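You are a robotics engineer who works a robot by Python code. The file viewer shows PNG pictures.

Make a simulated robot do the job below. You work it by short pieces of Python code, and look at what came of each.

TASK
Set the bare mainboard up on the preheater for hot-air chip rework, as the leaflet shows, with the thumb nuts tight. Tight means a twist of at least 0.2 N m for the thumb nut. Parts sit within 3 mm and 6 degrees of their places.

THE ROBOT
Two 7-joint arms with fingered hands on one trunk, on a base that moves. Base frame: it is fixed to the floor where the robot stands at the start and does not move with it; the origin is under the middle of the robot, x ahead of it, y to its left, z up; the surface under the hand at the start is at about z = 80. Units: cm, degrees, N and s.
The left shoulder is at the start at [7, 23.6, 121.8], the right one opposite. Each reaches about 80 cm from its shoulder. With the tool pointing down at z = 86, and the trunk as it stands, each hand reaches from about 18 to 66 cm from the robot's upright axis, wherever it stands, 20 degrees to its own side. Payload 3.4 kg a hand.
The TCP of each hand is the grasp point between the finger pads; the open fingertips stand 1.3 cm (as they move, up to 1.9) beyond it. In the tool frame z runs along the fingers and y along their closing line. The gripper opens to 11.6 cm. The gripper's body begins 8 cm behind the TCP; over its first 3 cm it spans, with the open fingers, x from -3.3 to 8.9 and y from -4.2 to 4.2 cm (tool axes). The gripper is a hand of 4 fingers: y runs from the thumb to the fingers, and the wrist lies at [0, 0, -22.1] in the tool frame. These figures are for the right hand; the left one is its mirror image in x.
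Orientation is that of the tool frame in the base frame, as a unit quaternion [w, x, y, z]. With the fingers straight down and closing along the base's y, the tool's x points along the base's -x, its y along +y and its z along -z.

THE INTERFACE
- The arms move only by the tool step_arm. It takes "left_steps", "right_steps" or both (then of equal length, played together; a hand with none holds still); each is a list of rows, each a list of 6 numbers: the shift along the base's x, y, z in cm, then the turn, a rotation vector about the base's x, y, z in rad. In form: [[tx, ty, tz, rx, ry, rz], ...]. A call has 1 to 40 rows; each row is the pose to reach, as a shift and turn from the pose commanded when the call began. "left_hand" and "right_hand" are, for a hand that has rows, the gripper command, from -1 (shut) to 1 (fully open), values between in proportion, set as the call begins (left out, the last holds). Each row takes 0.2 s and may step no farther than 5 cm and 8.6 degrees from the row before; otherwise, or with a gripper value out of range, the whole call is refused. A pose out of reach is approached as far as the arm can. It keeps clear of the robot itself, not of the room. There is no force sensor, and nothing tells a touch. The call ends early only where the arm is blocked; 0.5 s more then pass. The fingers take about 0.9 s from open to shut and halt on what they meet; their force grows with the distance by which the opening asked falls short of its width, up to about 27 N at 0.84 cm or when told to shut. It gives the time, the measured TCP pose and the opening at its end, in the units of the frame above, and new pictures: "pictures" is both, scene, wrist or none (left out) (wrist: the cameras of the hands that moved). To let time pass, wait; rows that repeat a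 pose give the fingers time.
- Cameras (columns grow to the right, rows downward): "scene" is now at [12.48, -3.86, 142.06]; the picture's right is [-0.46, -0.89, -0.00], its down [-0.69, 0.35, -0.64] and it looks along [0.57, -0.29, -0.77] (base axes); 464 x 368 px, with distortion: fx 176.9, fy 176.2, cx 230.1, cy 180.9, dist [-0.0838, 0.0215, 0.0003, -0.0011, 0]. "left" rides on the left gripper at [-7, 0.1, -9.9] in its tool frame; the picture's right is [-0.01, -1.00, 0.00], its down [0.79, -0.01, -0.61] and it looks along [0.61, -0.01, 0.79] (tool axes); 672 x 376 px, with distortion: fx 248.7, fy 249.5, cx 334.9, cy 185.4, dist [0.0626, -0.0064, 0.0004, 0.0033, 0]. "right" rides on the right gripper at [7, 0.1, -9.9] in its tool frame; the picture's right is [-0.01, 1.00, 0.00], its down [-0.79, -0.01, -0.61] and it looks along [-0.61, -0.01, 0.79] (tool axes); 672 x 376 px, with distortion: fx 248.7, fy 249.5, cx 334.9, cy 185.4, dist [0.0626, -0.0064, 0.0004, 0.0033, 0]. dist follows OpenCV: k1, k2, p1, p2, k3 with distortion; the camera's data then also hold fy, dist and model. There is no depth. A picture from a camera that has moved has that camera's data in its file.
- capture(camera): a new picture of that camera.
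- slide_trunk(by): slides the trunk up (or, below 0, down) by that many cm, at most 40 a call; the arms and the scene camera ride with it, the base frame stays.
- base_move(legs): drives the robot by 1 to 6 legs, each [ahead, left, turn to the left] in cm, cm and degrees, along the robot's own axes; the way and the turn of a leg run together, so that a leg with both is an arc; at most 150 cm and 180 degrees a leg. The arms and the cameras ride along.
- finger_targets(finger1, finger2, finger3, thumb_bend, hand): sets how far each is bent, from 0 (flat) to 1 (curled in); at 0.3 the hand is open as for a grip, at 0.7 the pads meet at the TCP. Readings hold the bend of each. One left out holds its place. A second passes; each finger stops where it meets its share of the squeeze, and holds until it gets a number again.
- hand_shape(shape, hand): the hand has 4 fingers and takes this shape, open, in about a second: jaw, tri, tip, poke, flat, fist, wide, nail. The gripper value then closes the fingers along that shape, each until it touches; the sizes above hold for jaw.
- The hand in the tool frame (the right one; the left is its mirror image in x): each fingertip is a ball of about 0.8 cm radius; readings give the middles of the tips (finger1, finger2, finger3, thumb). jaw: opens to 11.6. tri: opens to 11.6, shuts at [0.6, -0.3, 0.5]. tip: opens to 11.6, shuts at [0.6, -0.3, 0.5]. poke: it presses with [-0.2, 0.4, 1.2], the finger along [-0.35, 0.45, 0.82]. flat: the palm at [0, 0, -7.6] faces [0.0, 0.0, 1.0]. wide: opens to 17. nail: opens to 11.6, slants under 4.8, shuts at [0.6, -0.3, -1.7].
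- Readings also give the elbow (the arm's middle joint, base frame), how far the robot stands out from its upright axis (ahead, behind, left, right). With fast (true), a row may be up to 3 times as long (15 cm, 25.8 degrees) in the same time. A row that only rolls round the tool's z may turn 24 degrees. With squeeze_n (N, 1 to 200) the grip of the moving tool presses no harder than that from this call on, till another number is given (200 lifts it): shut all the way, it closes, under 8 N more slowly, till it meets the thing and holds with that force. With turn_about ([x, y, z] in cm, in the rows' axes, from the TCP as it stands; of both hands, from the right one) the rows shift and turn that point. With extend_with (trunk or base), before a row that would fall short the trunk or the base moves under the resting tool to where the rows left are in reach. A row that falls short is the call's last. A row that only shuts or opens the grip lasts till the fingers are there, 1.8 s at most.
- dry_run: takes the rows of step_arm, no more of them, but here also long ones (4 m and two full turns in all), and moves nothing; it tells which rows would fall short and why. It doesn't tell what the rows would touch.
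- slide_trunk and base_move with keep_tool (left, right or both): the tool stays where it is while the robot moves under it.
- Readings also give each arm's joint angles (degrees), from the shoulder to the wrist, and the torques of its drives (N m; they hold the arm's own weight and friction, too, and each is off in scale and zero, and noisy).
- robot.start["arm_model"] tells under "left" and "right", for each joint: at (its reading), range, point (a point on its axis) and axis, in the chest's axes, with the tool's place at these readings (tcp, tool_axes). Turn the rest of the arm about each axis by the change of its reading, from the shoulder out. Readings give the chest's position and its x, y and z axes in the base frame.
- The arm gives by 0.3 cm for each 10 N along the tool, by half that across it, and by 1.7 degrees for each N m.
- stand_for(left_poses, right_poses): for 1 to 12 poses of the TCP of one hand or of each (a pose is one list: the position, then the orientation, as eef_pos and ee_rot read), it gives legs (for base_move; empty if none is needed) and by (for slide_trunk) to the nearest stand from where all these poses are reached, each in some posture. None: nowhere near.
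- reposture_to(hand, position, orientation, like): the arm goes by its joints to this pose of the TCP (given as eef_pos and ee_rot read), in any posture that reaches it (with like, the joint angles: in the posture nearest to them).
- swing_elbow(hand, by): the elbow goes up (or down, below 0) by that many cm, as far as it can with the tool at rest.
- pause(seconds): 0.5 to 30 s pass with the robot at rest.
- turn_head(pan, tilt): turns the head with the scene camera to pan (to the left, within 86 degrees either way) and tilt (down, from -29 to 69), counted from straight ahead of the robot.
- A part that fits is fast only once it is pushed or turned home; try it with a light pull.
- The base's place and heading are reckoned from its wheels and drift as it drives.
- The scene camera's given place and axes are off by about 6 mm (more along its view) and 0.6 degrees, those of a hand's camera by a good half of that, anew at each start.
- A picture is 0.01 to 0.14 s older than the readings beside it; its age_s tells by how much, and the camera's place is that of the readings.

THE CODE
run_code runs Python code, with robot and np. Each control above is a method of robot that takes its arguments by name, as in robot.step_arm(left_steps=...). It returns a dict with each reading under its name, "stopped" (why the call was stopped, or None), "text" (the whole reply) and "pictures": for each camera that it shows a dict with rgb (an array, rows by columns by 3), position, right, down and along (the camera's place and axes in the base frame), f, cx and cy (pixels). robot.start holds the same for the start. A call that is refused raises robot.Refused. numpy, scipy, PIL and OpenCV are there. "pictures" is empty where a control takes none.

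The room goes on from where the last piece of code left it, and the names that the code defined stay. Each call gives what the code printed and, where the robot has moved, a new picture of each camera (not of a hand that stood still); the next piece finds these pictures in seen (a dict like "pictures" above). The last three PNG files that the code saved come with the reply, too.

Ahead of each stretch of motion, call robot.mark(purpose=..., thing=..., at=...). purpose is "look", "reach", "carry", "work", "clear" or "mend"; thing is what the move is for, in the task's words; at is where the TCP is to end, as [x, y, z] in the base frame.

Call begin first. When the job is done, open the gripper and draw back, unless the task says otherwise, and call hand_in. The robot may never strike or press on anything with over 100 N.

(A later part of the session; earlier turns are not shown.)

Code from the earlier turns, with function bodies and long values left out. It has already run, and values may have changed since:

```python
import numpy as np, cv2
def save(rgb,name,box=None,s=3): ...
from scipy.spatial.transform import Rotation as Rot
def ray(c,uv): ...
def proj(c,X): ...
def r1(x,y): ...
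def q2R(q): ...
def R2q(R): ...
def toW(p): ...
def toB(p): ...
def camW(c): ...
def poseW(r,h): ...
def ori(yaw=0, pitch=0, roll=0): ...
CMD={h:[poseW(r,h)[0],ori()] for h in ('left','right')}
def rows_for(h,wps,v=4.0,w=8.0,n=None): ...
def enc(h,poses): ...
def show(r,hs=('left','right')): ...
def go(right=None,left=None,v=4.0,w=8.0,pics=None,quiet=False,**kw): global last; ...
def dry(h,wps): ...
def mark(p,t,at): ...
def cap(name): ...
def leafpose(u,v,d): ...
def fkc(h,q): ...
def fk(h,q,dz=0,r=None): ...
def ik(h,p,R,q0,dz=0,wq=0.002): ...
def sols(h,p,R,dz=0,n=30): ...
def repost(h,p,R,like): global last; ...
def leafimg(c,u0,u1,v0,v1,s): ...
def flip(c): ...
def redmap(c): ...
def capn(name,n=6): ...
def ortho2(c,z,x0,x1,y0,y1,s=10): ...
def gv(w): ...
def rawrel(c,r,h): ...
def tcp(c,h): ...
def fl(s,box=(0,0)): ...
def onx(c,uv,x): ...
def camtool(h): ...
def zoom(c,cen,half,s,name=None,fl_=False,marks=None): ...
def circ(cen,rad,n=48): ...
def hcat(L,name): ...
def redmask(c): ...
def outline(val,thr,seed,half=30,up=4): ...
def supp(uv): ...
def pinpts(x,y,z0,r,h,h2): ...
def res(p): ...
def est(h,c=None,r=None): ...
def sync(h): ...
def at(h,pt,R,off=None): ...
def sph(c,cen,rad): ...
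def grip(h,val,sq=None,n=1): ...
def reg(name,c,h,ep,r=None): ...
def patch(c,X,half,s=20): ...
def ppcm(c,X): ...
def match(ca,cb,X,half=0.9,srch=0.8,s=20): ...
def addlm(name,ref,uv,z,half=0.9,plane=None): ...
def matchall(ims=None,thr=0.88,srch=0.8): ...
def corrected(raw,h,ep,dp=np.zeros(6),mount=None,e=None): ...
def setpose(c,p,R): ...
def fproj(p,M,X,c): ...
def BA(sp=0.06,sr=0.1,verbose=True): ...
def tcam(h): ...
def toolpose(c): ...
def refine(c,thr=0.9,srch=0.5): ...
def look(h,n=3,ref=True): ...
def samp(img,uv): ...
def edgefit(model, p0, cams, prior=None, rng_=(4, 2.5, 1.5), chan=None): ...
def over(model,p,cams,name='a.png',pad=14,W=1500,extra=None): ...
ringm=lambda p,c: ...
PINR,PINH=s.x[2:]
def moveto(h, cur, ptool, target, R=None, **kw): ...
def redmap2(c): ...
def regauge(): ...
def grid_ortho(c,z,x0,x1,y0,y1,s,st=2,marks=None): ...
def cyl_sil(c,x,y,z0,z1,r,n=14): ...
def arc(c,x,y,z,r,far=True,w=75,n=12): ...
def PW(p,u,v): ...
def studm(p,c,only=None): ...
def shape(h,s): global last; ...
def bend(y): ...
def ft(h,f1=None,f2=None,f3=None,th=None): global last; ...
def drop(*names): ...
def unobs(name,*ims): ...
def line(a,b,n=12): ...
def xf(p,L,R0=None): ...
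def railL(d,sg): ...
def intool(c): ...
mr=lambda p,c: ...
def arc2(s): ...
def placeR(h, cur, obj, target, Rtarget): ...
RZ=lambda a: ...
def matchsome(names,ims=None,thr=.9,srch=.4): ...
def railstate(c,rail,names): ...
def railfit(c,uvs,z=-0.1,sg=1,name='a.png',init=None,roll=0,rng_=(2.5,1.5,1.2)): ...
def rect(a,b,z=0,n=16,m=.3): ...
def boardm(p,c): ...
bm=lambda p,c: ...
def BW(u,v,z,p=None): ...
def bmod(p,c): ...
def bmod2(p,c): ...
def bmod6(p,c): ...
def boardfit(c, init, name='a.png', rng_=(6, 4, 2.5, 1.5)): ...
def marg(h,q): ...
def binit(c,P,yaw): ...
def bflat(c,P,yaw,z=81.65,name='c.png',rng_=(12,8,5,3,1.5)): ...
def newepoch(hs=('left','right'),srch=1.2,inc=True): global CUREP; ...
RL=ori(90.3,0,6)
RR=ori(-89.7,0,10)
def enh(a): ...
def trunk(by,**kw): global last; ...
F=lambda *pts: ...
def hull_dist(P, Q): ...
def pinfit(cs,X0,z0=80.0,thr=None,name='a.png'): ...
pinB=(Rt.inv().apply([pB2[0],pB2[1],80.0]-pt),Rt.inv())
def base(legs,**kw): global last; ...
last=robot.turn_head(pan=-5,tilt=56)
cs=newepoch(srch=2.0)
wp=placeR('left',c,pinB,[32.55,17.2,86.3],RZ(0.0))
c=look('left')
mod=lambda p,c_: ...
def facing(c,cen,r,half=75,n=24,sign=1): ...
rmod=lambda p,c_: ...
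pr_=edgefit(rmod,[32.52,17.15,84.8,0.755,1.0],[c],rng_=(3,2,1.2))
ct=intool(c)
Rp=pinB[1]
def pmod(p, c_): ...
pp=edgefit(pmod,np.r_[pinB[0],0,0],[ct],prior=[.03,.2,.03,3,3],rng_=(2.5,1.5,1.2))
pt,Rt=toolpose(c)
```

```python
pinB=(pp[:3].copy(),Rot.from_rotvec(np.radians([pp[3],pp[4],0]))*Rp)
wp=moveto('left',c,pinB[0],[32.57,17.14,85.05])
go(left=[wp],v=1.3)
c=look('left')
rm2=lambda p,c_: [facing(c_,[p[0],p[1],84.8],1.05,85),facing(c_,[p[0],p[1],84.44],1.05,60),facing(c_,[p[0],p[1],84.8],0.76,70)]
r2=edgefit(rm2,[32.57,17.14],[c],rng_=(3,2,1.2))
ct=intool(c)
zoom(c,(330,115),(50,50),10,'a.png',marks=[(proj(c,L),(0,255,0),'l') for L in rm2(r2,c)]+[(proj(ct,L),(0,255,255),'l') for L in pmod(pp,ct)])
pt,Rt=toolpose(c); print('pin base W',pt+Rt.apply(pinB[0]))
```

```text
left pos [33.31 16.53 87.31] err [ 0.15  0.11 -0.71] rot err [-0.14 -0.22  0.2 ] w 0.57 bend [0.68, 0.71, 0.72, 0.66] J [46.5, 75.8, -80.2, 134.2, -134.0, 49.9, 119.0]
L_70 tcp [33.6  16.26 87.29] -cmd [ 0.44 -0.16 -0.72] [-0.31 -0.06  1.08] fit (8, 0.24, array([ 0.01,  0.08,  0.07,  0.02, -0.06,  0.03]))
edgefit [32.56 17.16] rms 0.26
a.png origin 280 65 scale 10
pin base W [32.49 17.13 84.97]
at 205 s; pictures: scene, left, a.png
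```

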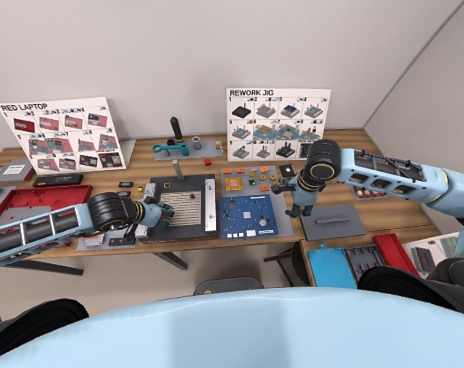

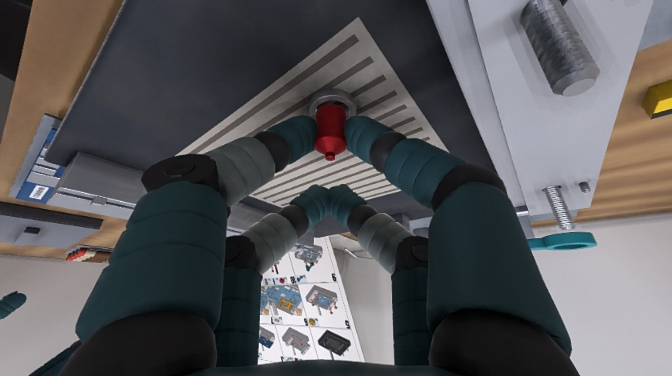

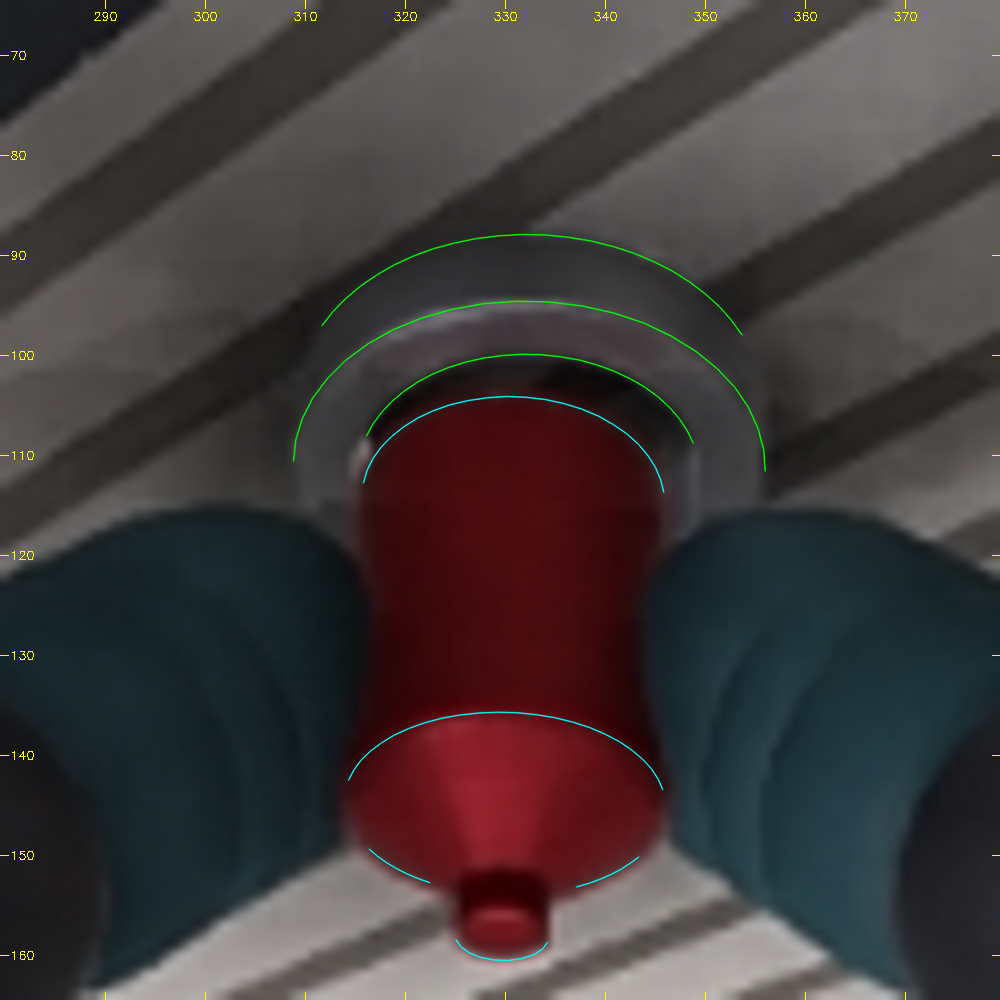

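```python
wp=moveto('left',c,pinB[0],[32.56,17.16,84.5])
go(left=[(wp[0]+[0,0,0.45],wp[1]),wp],v=0.5)
c=look('left')
r2=edgefit(rm2,[32.57,17.14],[c],rng_=(3,2,1.2))
ct=intool(c)
zoom(c,(330,125),(50,50),10,'a.png',marks=[(proj(c,L),(0,255,0),'l') for L in rm2(r2,c)]+[(proj(ct,L),(0,255,255),'l') for L in pmod(pp,ct)])
pt,Rt=toolpose(c); print('pin base W',pt+Rt.apply(pinB[0]))
```

```text
left pos [33.25 16.54 86.99] err [ 0.03  0.09 -0.55] rot err [-0.14 -0.22  0.2 ] w 0.52 bend [0.68, 0.71, 0.72, 0.67] J [46.1, 75.2, -80.3, 133.6, -134.6, 49.7, 119.2]
L_71 tcp [33.67 16.19 86.97] -cmd [ 0.44 -0.26 -0.57] [-0.17 -0.16  0.96] fit (7, 0.25, array([ 0.02, -0.01,  0.02, -0.02, -0.03,  0.08]))
edgefit [32.56 17.15] rms 0.32
a.png origin 280 75 scale 10
pin base W [32.56 17.06 84.65]
at 206 s; pictures: scene, left, a.png
```

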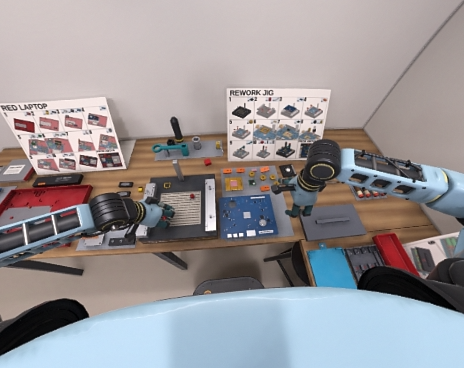

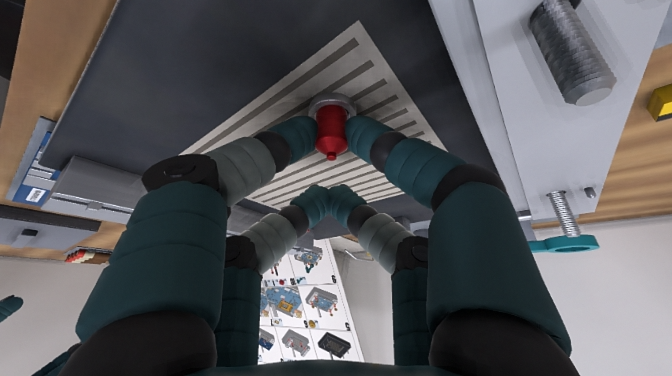

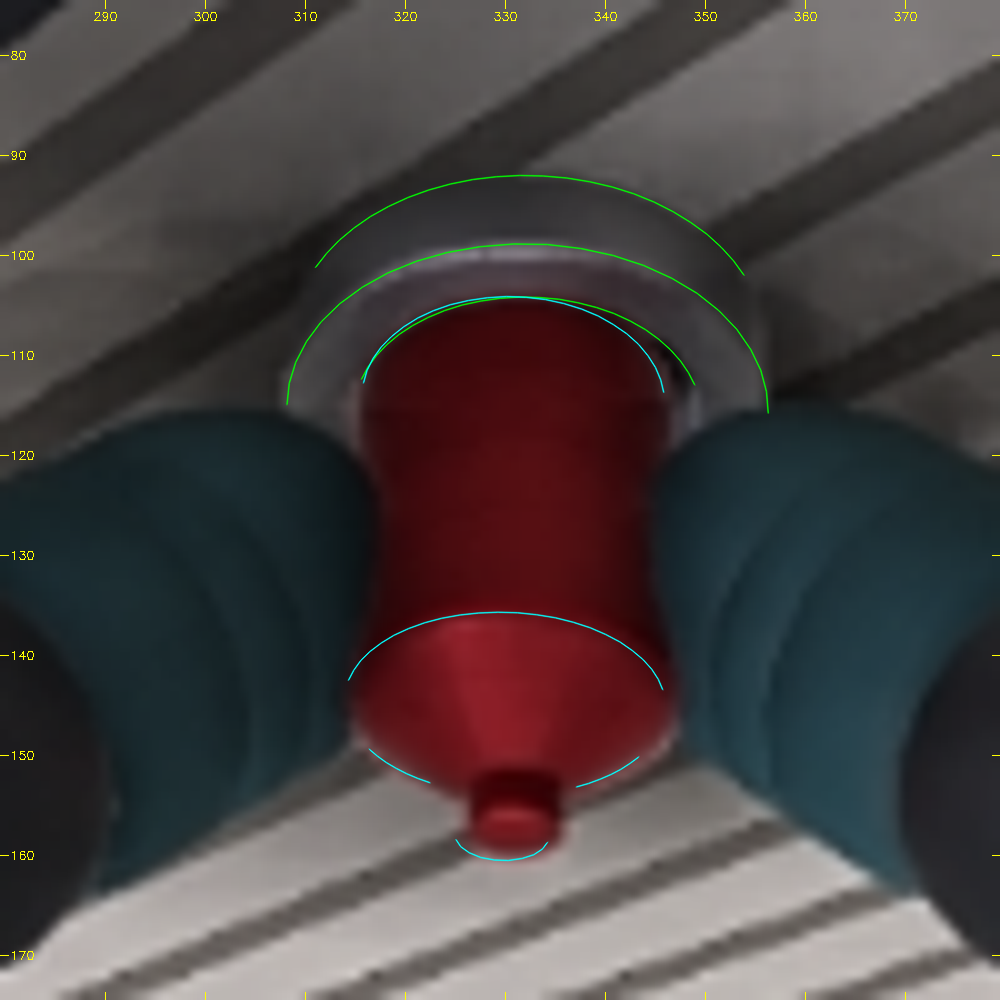

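```python
mark('clear','support pin',CMD['left'][0]+[0,0,5])
grip('left',gv(3.0))
c=look('left')
pin_=lambda c,x,y,z: [facing(c,[x,y,z+PINH],PINR,75),facing(c,[x,y,z+2.2],0.19,80,10,-1),facing(c,[x,y,z+2.2],0.19,80,10,1)]
zoom(c,(330,125),(50,50),10,'a.png',marks=[(proj(c,L),(0,255,0),'l') for L in rm2(r2,c)]+[(proj(c,L),(0,255,255),'l') for L in pin_(c,32.56,17.15,84.44)])
```

```text
left pos [33.22 16.52 87.  ] err [-0.    0.07 -0.54] rot err [-0.14 -0.22  0.2 ] w 2.95 bend [0.6, 0.6, 0.6, 0.6] J [46.1, 75.2, -80.3, 133.7, -134.6, 49.7, 119.2]
[[-1.9, 2.28, 0.45], [1.88, 2.29, 0.52], [1.91, -2.26, 0.49], [-1.94, -2.44, 0.53]]
L_72 tcp [33.64 16.17 86.97] -cmd [ 0.42 -0.28 -0.57] [-0.17 -0.14  0.92] fit (5, 0.17, array([ 0.03, -0.01,  0.01, -0.01, -0.02,  0.04]))
a.png origin 280 75 scale 10
at 207 s; pictures: scene, left, a.png
```

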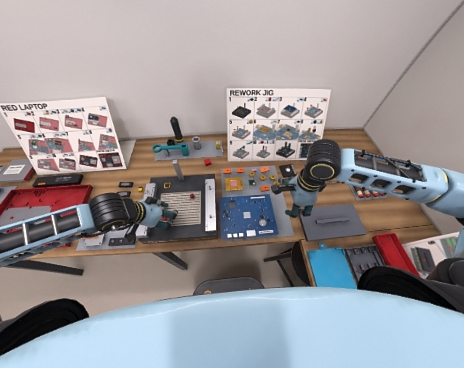

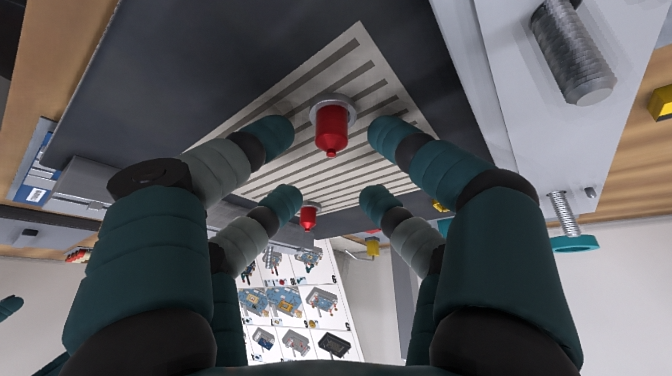

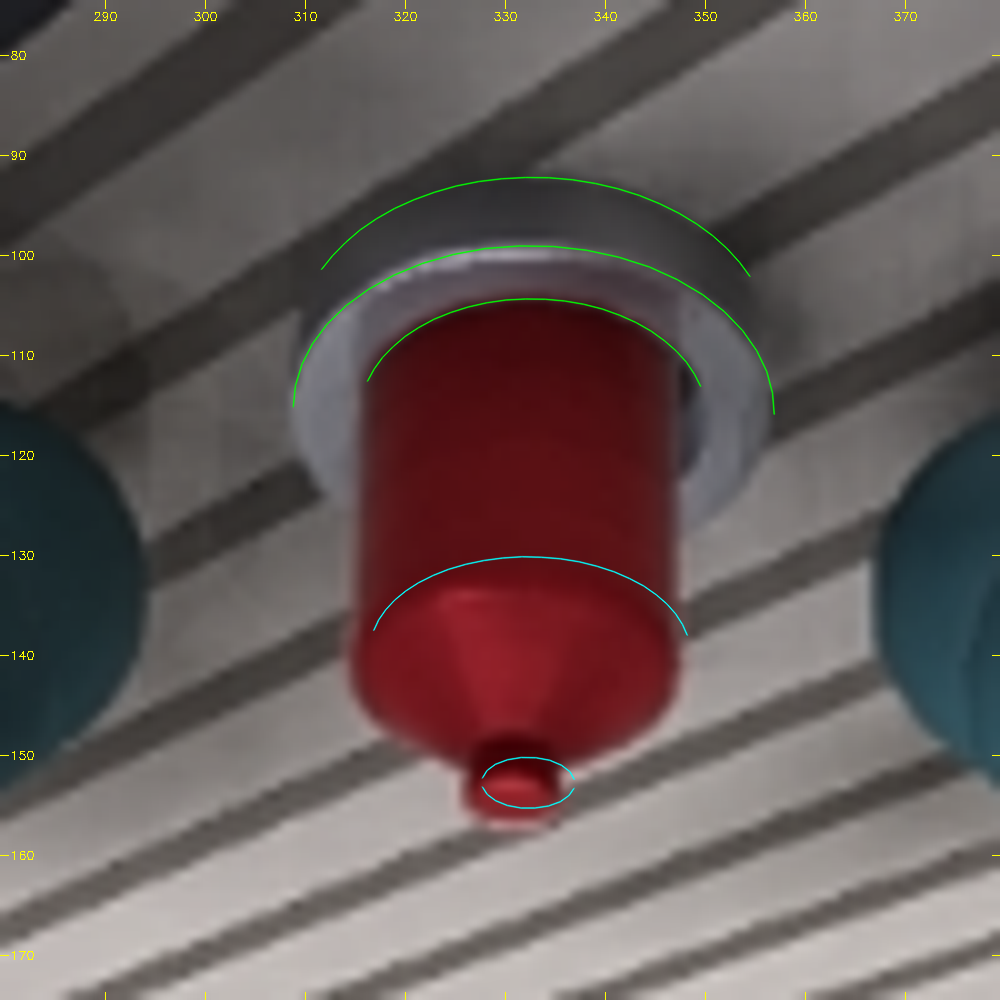

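```python
drop('ringF','ringB')
cR=look('right')
mark('reach','mainboard',[40.3,-8.2,85])
p,R=CMD['left']
cmdR=lambda R: RZ(-0.8)*R
wl=[(p+[0.5,0,5],R,2.5),([38.0,-2.5,94],cmdR(RL)),([40.0,-7.9,85.6],cmdR(RL),3)]
w=moveto('right',cR,[0,0,0],[25.3,-15.35,82.0],RR)
wr=[(w[0]+[0,-1,4],w[1],1.5),(w[0],w[1],1.5)]
dry('left',wl); dry('right',wr)
go(left=wl,right=wr)
cL=look('left'); cR=look('right')
def bmodL(p,c): return xf(p,[circ([4.76,4.96,0],1.6)[:20],circ([4.76,4.96,0],1.6)[36:],line([8,-9,0],[8,9.5,0],30),line([-2,10,0],[7,10,0]),line([5.5,-10,0],[7.5,-10,0],6)])
def bmodR(p,c): return xf(p,[*rect(1.27,1.27),line([-7.5,-10,0],[-1,-10,0]),line([-8,-9.5,0],[-8,-2.5,0],20)])
def bflat2(c,P,yaw,mod_,z=81.65,rng_=(8,5,3,1.5)):
    mod=lambda p,c_: mod_(np.r_[p[0],p[1],z,0,0,p[2]],c_)
    p=edgefit(mod,[P[0],P[1],yaw],[c],rng_=rng_)
    return p,zoom(c,(336,160),(200,160),2,None,marks=[(proj(c,L),(0,255,0),'l') for L in mod(p,c)])
pl,a=bflat2(cL,[33.31,-11.33],0.3,bmodL); pr2,b=bflat2(cR,[33.31,-11.33],0.3,bmodR); hcat([a,b],'a.png')
```

```text
R_73 tcp [ 30.77 -24.43  92.24] -cmd [ 0.85 -0.19  0.24] [0.11 0.06 0.96] fit (4, 0.2, array([ 0.02, -0.05,  0.01, -0.05, -0.02, -0.02]))
every row is in reach
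left fingertips at the last pose, as now bent (base frame): [[56.5, -22.9, 84.8], [55.9, -26.6, 84.8], [60.4, -27.4, 84.3], [61.1, -23.7, 84.3]]
every row is in reach
right fingertips at the last pose, as now bent (base frame): [[51.1, -29.4, 84.7], [50.6, -33.2, 84.8], [40.2, -31.4, 81.2], [40.9, -27.7, 81.2]]
right pos [ 24.37 -14.91  81.98] err [-0.09  0.24  0.22] rot err [0.26 0.15 0.51] w 9.36 bend [0.01, 0.0, 0.65, 0.65] J [47.1, 49.6, -93.1, 133.3, 34.9, -83.6, 88.4]
left pos [39.97 -7.79 85.24] err [-0.03  0.11 -0.36] rot err [-0.15 -0.15  0.26] w 2.93 bend [0.6, 0.6, 0.59, 0.6] J [67.4, 0.3, -87.8, 65.9, -106.3, 84.8, 65.5]
L_74 tcp [40.79 -8.12 85.19] -cmd [ 0.79 -0.22 -0.41] [-0.17 -0.17  1.  ] fit (1, 0.2, array([-0.02,  0.01, -0.02,  0.02,  0.01, -0.02]))
R_75 tcp [ 25.28 -15.4   82.01] -cmd [ 0.83 -0.25  0.24] [0.13 0.07 1.26] fit (1, 0.17, array([-0.02, -0.01, -0.04,  0.02,  0.05, -0.02]))
edgefit [ 33.44 -11.35   0.06] rms 0.32
edgefit [ 33.4  -11.34  -0.08] rms 0.3
at 211 s; pictures: scene, right, left, a.png
```

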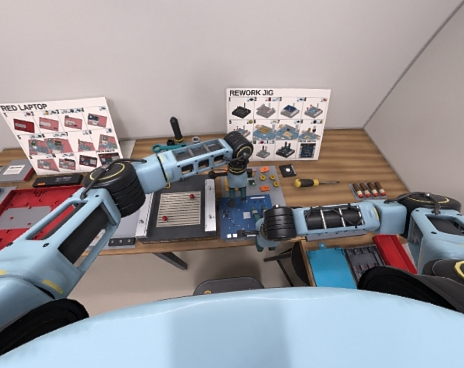

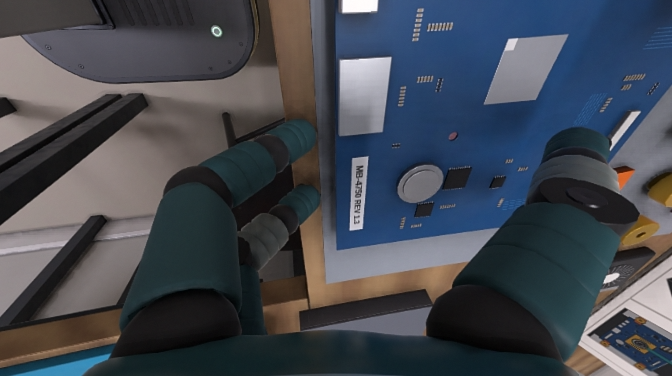

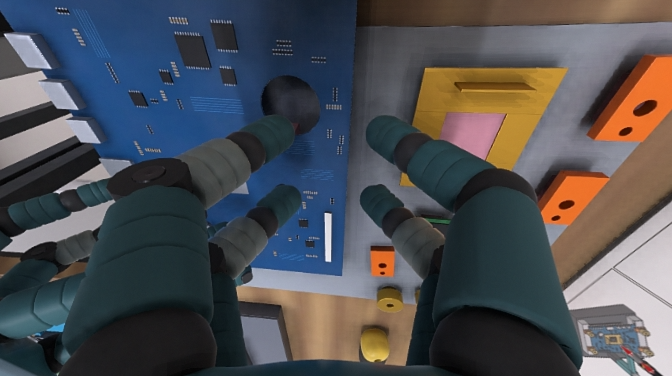

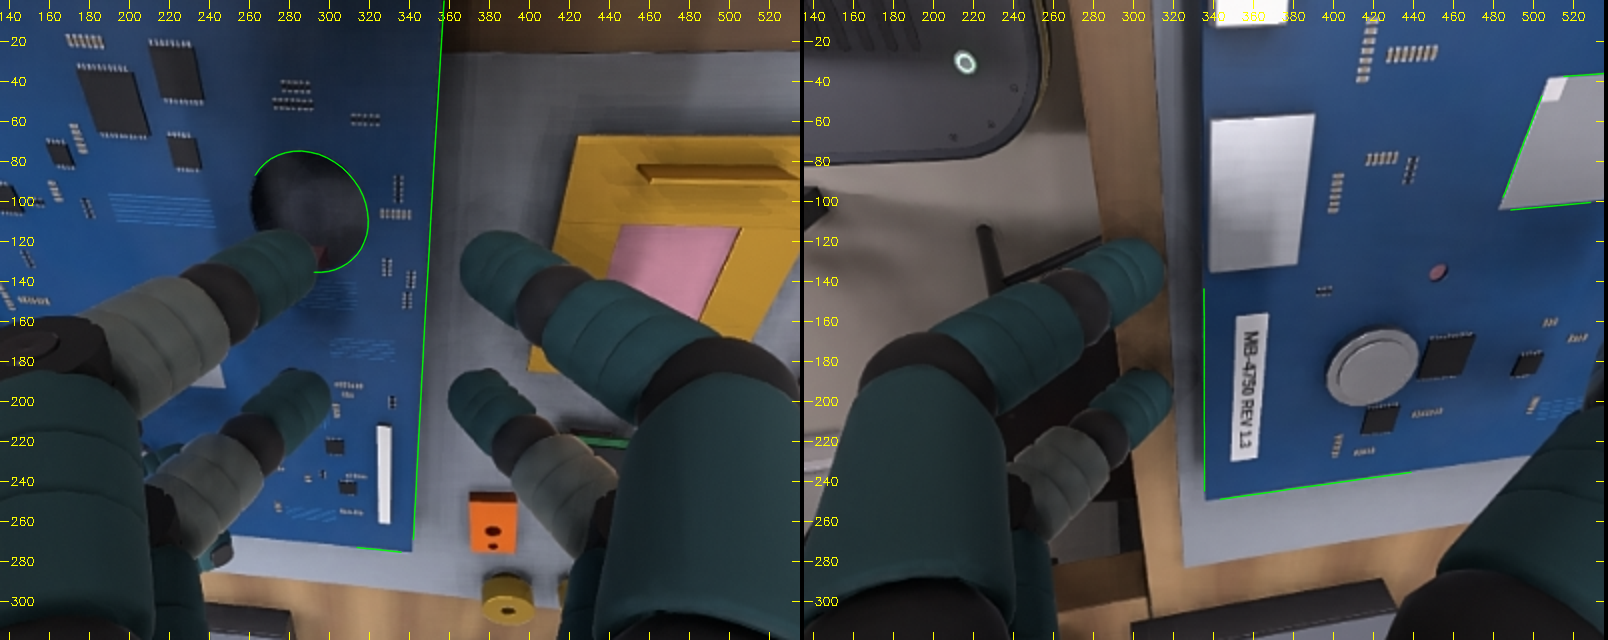

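```python
def onx(c,uv,x):
    d=ray(c,np.array(uv,float)); o=c['position']; return o+d*((x-o[0])/d[:,0])[:,None]
ctL=intool(cL); ctR=intool(cR)
print('L tips proj',proj(ctL,np.array(last['left_fingertips'])))
print('L f1 DIP,PIP',onx(ctL,[[248,153],[170,190]],-1.9))
print('L th DIP,PIP',onx(ctL,[[410,149],[490,195]],-1.9))
print('R tips proj',proj(ctR,np.array(last['right_fingertips'])))
print('R th DIP,PIP',onx(ctR,[[272,153],[197,192]],1.9))
a=zoom(cL,(330,160),(170,70),4,'a.png',marks=[(proj(ctL,np.array(t)+0.8*np.c_[np.zeros(40),np.cos(np.linspace(0,6.3,40)),np.sin(np.linspace(0,6.3,40))]),(0,255,0),'l') for t in last['left_fingertips']])
```

```text
L tips proj [[276.06 133.01]
 [286.15 200.08]
 [374.09 201.46]
 [382.53 132.02]]
L f1 DIP,PIP [[-1.9   2.99 -1.23]
 [-1.9   4.64 -3.42]]
L th DIP,PIP [[-1.9  -3.05 -0.85]
 [-1.9  -4.68 -3.55]]
R tips proj [[580.14 148.39]
 [535.14 221.52]
 [304.79 200.35]
 [297.5  136.  ]]
R th DIP,PIP [[ 1.9  -2.49 -0.98]
 [ 1.9  -4.41 -3.43]]
a.png origin 160 90 scale 4
at 211 s; pictures: a.png
```

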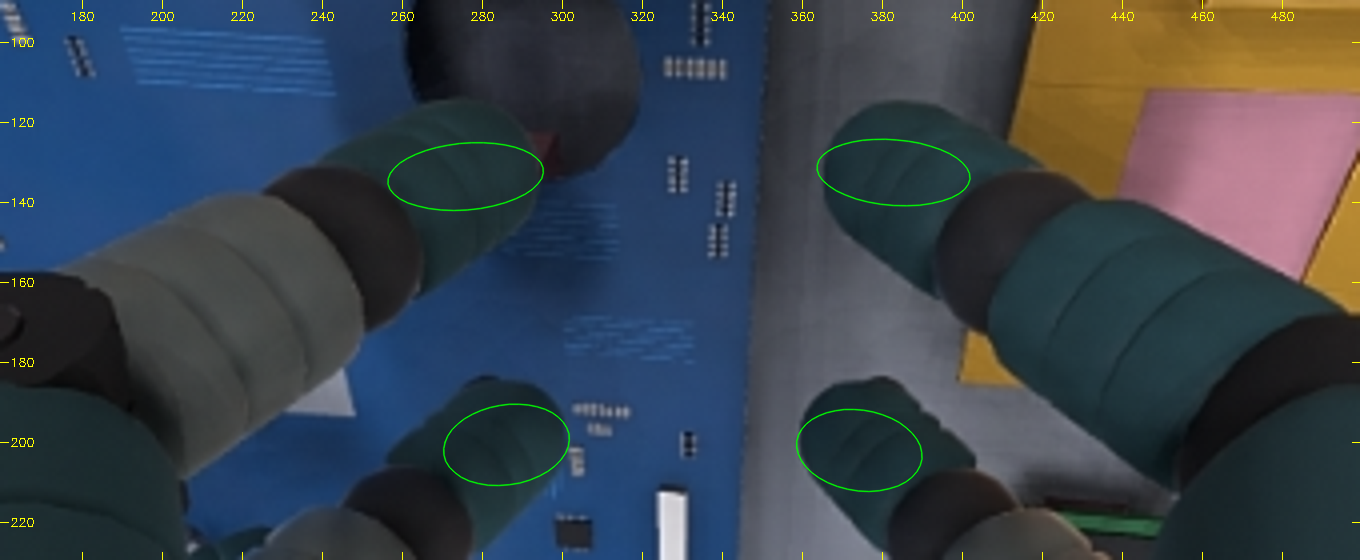

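```python
ft('left',f1=0.61,f2=0.0)
wL=moveto('left',cL,[0,0,0],[40.39,-8.29,81.72],ori(90,0,6))
wR=moveto('right',cR,[0,0,0],[26.1,-15.35,81.75],ori(-90,0,10))
wl=[(wL[0]+[0,0,1.8],wL[1],2),(wL[0],wL[1],1.0)]; wr=[(wR[0],wR[1],0.4)]
ps={h:rows_for(h,w) for h,w in (('left',wl),('right',wr))}; n=max(map(len,ps.values()))
print(robot.dry_run(**{h+'_steps':enc(h,ps[h]+[ps[h][-1]]*(n-len(ps[h]))) for h in ps})['text'])
go(left=wl,right=wr)
cL=look('left'); cR=look('right')
pl,a=bflat2(cL,[33.42,-11.35],0.0,bmodL); pr2,b=bflat2(cR,[33.42,-11.35],0.0,bmodR); hcat([a,b],'a.png')
def tipsW(c):
    pt,Rt=toolpose(c); return pt+Rt.apply(last[c['h']+'_fingertips'])
print(tipsW(cL),tipsW(cR))
```

```text
None [[-1.94, 2.09, 0.47], [1.89, 5.49, 0.47], [1.91, -2.26, 0.49], [-1.91, -2.23, 0.59]] [0.61, 0.39, 0.59, 0.6] 2.94
every row is in reach
left fingertips at the last pose, as now bent (base frame): [[56.3, -23.0, 81.3], [52.4, -26.2, 81.6], [60.0, -27.5, 80.8], [60.6, -23.8, 80.8]]
right fingertips at the last pose, as now bent (base frame): [[51.9, -29.5, 84.4], [51.4, -33.3, 84.5], [41.0, -31.5, 80.9], [41.7, -27.7, 80.9]]
right pos [ 25.28 -14.91  81.7 ] err [0.   0.19 0.19] rot err [0.36 0.32 0.13] w 9.36 bend [0.01, 0.0, 0.65, 0.65] J [47.2, 49.0, -92.4, 131.6, 35.7, -83.0, 88.3]
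left pos [39.7  -7.9  81.78] err [ 0.1   0.17 -0.35] rot err [-0.44 -0.25  0.28] w 2.88 bend [0.61, 0.18, 0.6, 0.6] J [64.5, -1.5, -89.8, 61.3, -107.8, 81.2, 63.3]
L_76 tcp [40.4  -8.09 81.85] -cmd [ 0.79 -0.02 -0.28] [-0.23 -0.32  1.1 ] fit (1, 0.11, array([-0.02,  0.  , -0.01,  0.01,  0.01, -0.01]))
R_77 tcp [ 26.01 -15.4   81.72] -cmd [ 0.74 -0.3   0.22] [0.3  0.24 0.83] fit (2, 0.32, array([-0.01, -0.  , -0.03,  0.04,  0.04, -0.03]))
edgefit [ 33.41 -11.29   0.1 ] rms 0.31
edgefit [ 33.41 -11.34   0.15] rms 0.3
[[ 38.26  -6.16  81.59]
 [ 32.66 -10.02  83.03]
 [ 42.6  -10.    81.14]
 [ 42.55  -6.18  81.04]] [[ 34.93 -13.55  84.44]
 [ 35.03 -17.4   84.49]
 [ 24.47 -17.26  80.98]
 [ 24.5  -13.48  80.96]]
at 214 s; pictures: scene, right, left, a.png
```

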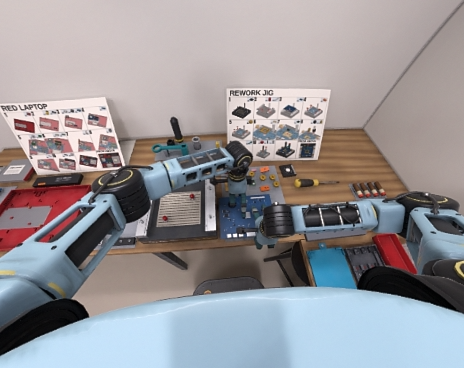

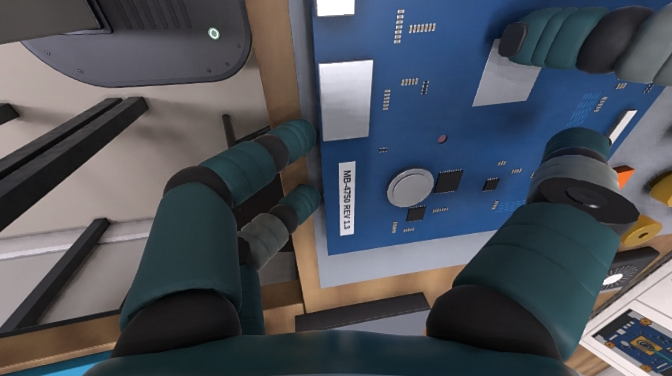

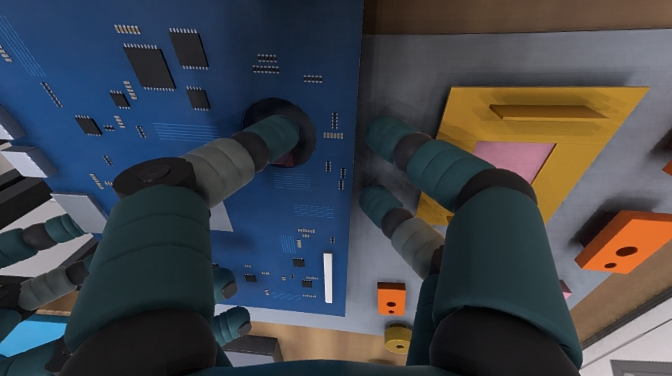

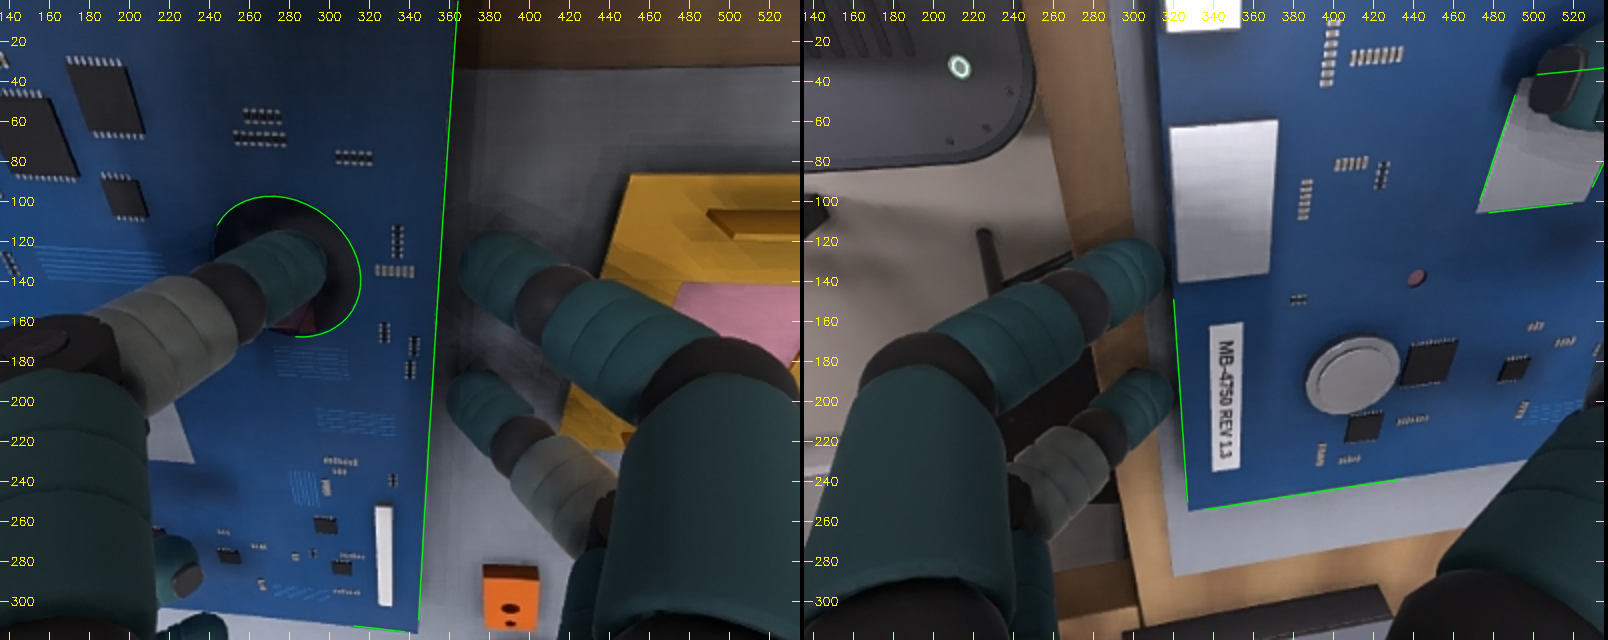

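```python
pL,RL_=CMD['left']; pR,RR_=CMD['right']
go(left=[(pL+[0,-0.17,-0.12],RL_)],right=[(pR+[0.3,0,0.02],RR_)])
ft('left',f1=0.676,f3=0.665,th=0.665)
pR,RR_=CMD['right']
go(right=[(pR+[0.55,0,0],RR_)],v=0.3)
cL=look('left'); cR=look('right')
def b6(cs,p0,mods,rng_=(10,6,4,2.5,1.5),name='a.png'):
    md={c_['name']:m for c_,m in zip(cs,mods)}; mod=lambda p,c_: md[c_['name']](p,c_)
    p=edgefit(mod,p0,cs,rng_=rng_)
    hcat([zoom(c_,(336,160),(200,160),2,None,marks=[(proj(c_,L),(0,255,0),'l') for L in mod(p,c_)]) for c_ in cs],name); return p
bp=b6([cL,cR],[33.41,-11.32,82.1,0,0,0],[bmodL,bmodR])
print(tipsW(cL),tipsW(cR))
```

```text
right pos [ 25.39 -14.91  81.71] err [-0.19  0.19  0.18] rot err [0.42 0.4  0.29] w 9.41 bend [0.01, 0.0, 0.65, 0.65] J [47.4, 49.0, -92.1, 131.2, 36.3, -82.7, 87.7]
left pos [39.56 -7.99 81.79] err [-0.04  0.25 -0.22] rot err [-0.18 -0.47  0.35] w 2.88 bend [0.61, 0.13, 0.6, 0.6] J [64.5, -1.8, -90.0, 61.1, -108.0, 81.1, 63.5]
None [[-1.87, 1.38, 0.51], [1.88, 9.03, -1.0], [1.87, -1.78, 0.57], [-1.83, -1.6, 0.68]] [0.66, 0.02, 0.62, 0.67] 1.41
right pos [ 25.68 -15.1   81.67] err [-0.44  0.    0.14] rot err [0.32 0.64 0.28] w 9.62 bend [0.01, 0.0, 0.63, 0.63] J [47.7, 48.9, -91.6, 130.4, 37.6, -82.6, 86.8]
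L_78 tcp [40.41 -8.41 81.9 ] -cmd [ 0.81 -0.16 -0.12] [-0.05 -0.69  0.92] fit (1, 0.39, array([ 0.05,  0.01, -0.01,  0.01, -0.02,  0.05]))
R_79 tcp [ 26.51 -15.44  81.83] -cmd [ 0.39 -0.34  0.31] [0.31 0.89 0.92] fit (2, 0.89, array([ 0.  ,  0.04, -0.05,  0.08,  0.07,  0.03]))
edgefit [ 33.38 -11.35  81.68   0.08   0.06   0.25] rms 0.36
[[ 39.02  -6.48  81.59]
 [ 31.3  -10.33  83.86]
 [ 42.13 -10.28  81.15]
 [ 41.89  -6.46  81.12]] [[ 35.46 -13.58  84.45]
 [ 35.57 -17.42  84.5 ]
 [ 24.81 -17.37  81.05]
 [ 24.76 -13.68  81.05]]
at 217 s; pictures: scene, right, left, a.png
```

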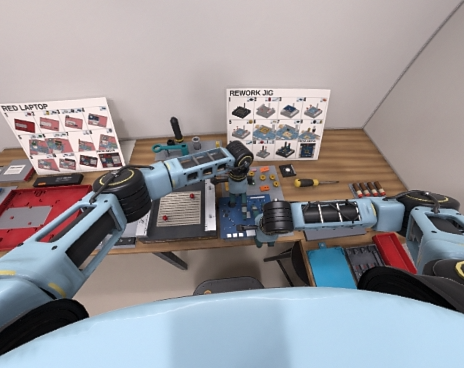

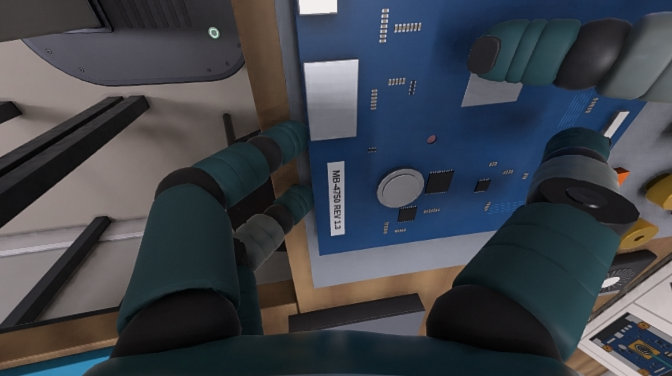

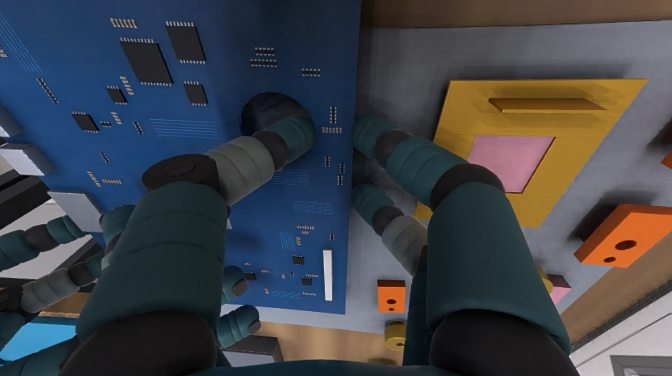

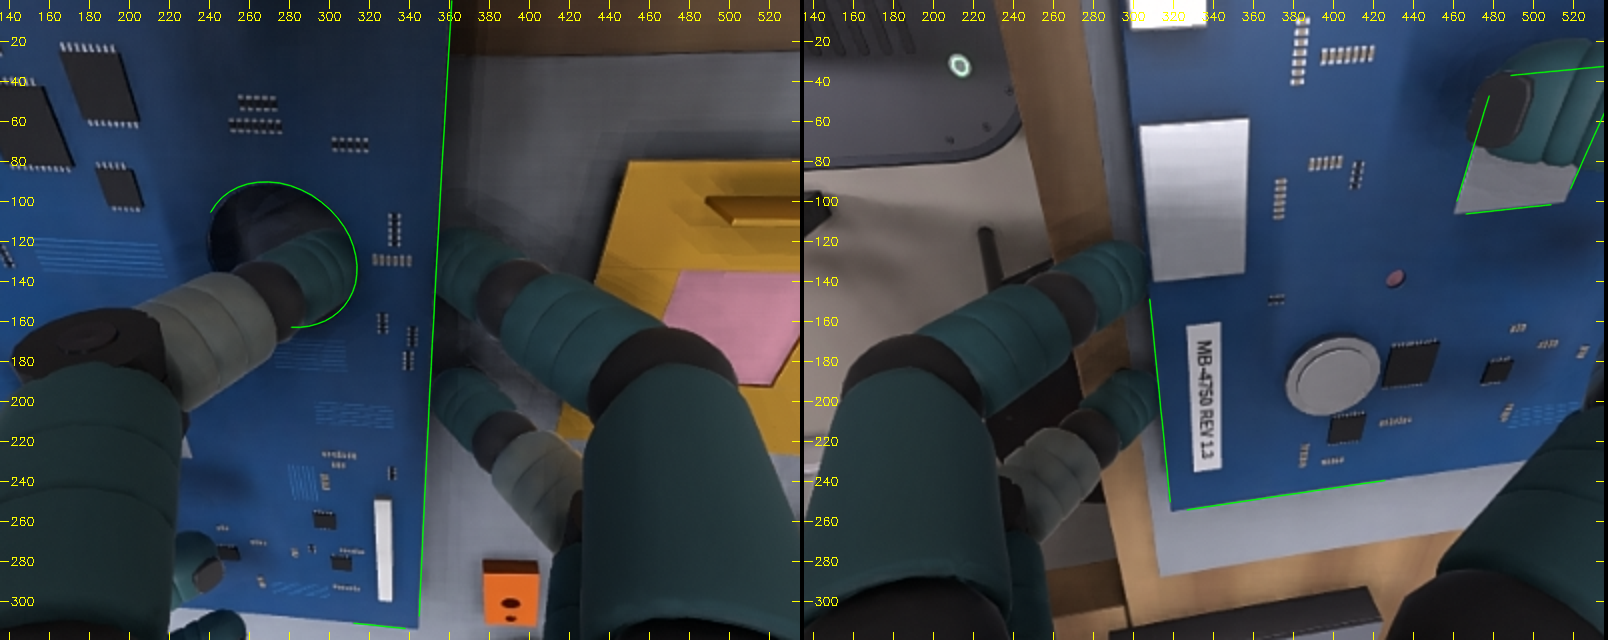

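```python
mark('carry','mainboard',[40.4,15.75,87.0])
trunk(2.0)
cL=look('left'); cR=look('right')
bp=b6([cL,cR],bp+[0,0,2,0,0,0],[bmodL,bmodR])
print(tipsW(cL),tipsW(cR))
```

```text
None [-75.3, 18.7]
left pos [39.59 -8.01 83.44] err [-0.01  0.23 -0.57] rot err [-0.21 -0.15  0.11] w 1.26 bend [0.66, 0.01, 0.63, 0.68] J [64.3, -1.8, -90.1, 60.9, -107.7, 81.0, 63.2]
right pos [ 26.06 -15.02  83.66] err [-0.06  0.09  0.13] rot err [0.34 0.15 0.45] w 10.01 bend [0.01, 0.0, 0.62, 0.62] J [48.5, 48.9, -92.5, 130.7, 36.8, -82.5, 87.4]
L_80 tcp [40.29 -8.37 83.41] -cmd [ 0.69 -0.13 -0.6 ] [-0.19  0.02  1.12] fit (1, 0.27, array([ 0.01,  0.02, -0.03,  0.04,  0.  ,  0.01]))
R_81 tcp [ 26.82 -15.37  83.69] -cmd [ 0.7  -0.27  0.16] [0.23 0.05 0.98] fit (2, 0.47, array([-0.  , -0.08,  0.06, -0.06, -0.05, -0.1 ]))
edgefit [ 33.17 -10.93  84.24   1.42   6.1   -2.2 ] rms 0.44
[[ 38.89  -6.45  83.12]
 [ 31.21 -10.32  85.49]
 [ 42.01 -10.24  82.52]
 [ 41.59  -6.43  82.54]] [[ 35.73 -13.5   86.43]
 [ 35.75 -17.35  86.48]
 [ 24.99 -17.3   82.89]
 [ 24.82 -13.42  82.72]]
at 219 s; pictures: scene, right, left, a.png
```

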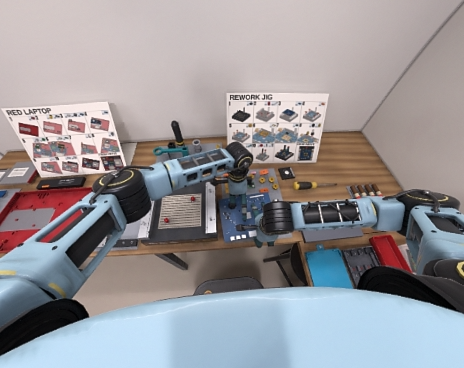

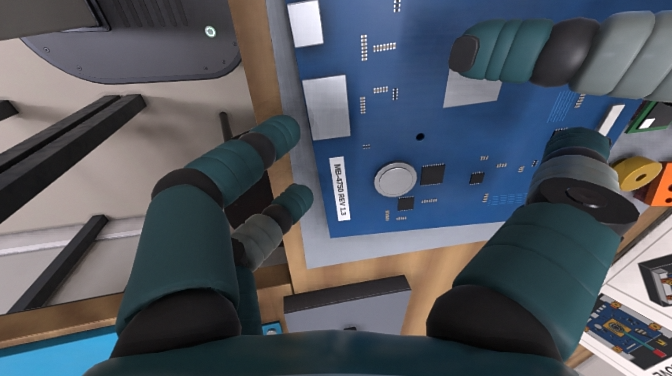

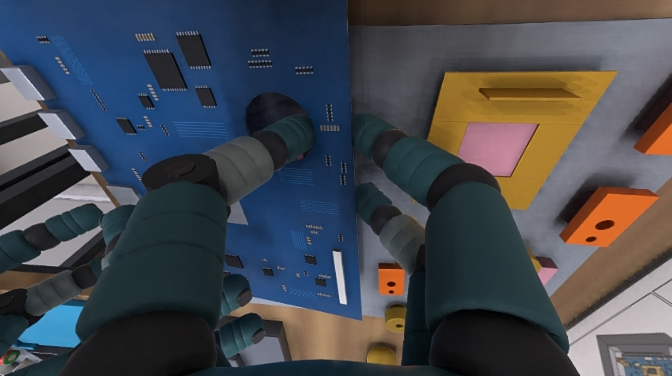

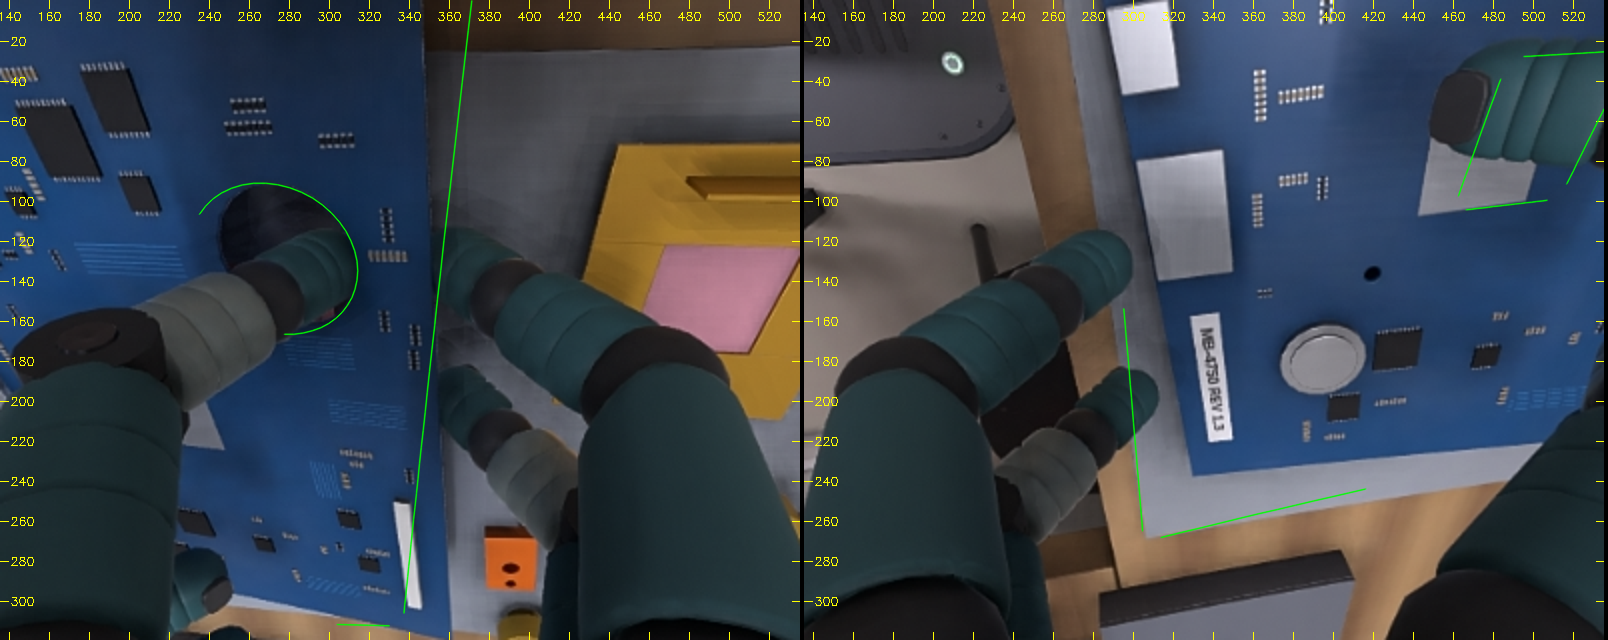

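```python
bp=b6([cL,cR],[33.7,-11.5,82.3,0,-7,3.5],[bmodL,lambda p,c_: xf(p,[line([-7.5,-10,0],[-1,-10,0]),line([-8,-9.5,0],[-8,-2.5,0],20),line([-1.27,-1.27,0],[1.0,-1.27,0]),line([-1.27,-1.2,0],[-1.27,-0.2,0])])],rng_=(14,10,6,4,2.5,1.5))
print(last['left_fingertips'],last['right_fingertips'])
for u,v in ((-8,-2.1),(-8,-5.9),(8,4.96),(8,1.16),(-8,-10),(-8,10)): print(u,v,xf(bp,[np.array([[u,v,0.]])])[0])
```

```text
edgefit [ 33.75 -11.82  82.29  -0.19  -8.53   5.24] rms 0.47
[[-1.92, 1.36, 0.44], [1.93, 9.26, -1.09], [1.87, -1.8, 0.7], [-1.94, -1.39, 0.72]] [[1.92, 9.24, -1.15], [-1.93, 9.29, -1.2], [-1.94, -1.93, 0.47], [1.94, -2.15, 0.61]]
-8 -2.1 [[ 26.06 -14.64  81.12]]
-8 -5.9 [[ 26.41 -18.43  81.16]]
8 4.96 [[41.18 -6.15 83.42]]
8 1.16 [[41.52 -9.94 83.46]]
-8 -10 [[ 26.78 -22.51  81.2 ]]
-8 10 [[24.96 -2.59 81.  ]]
at 219 s; pictures: a.png
```

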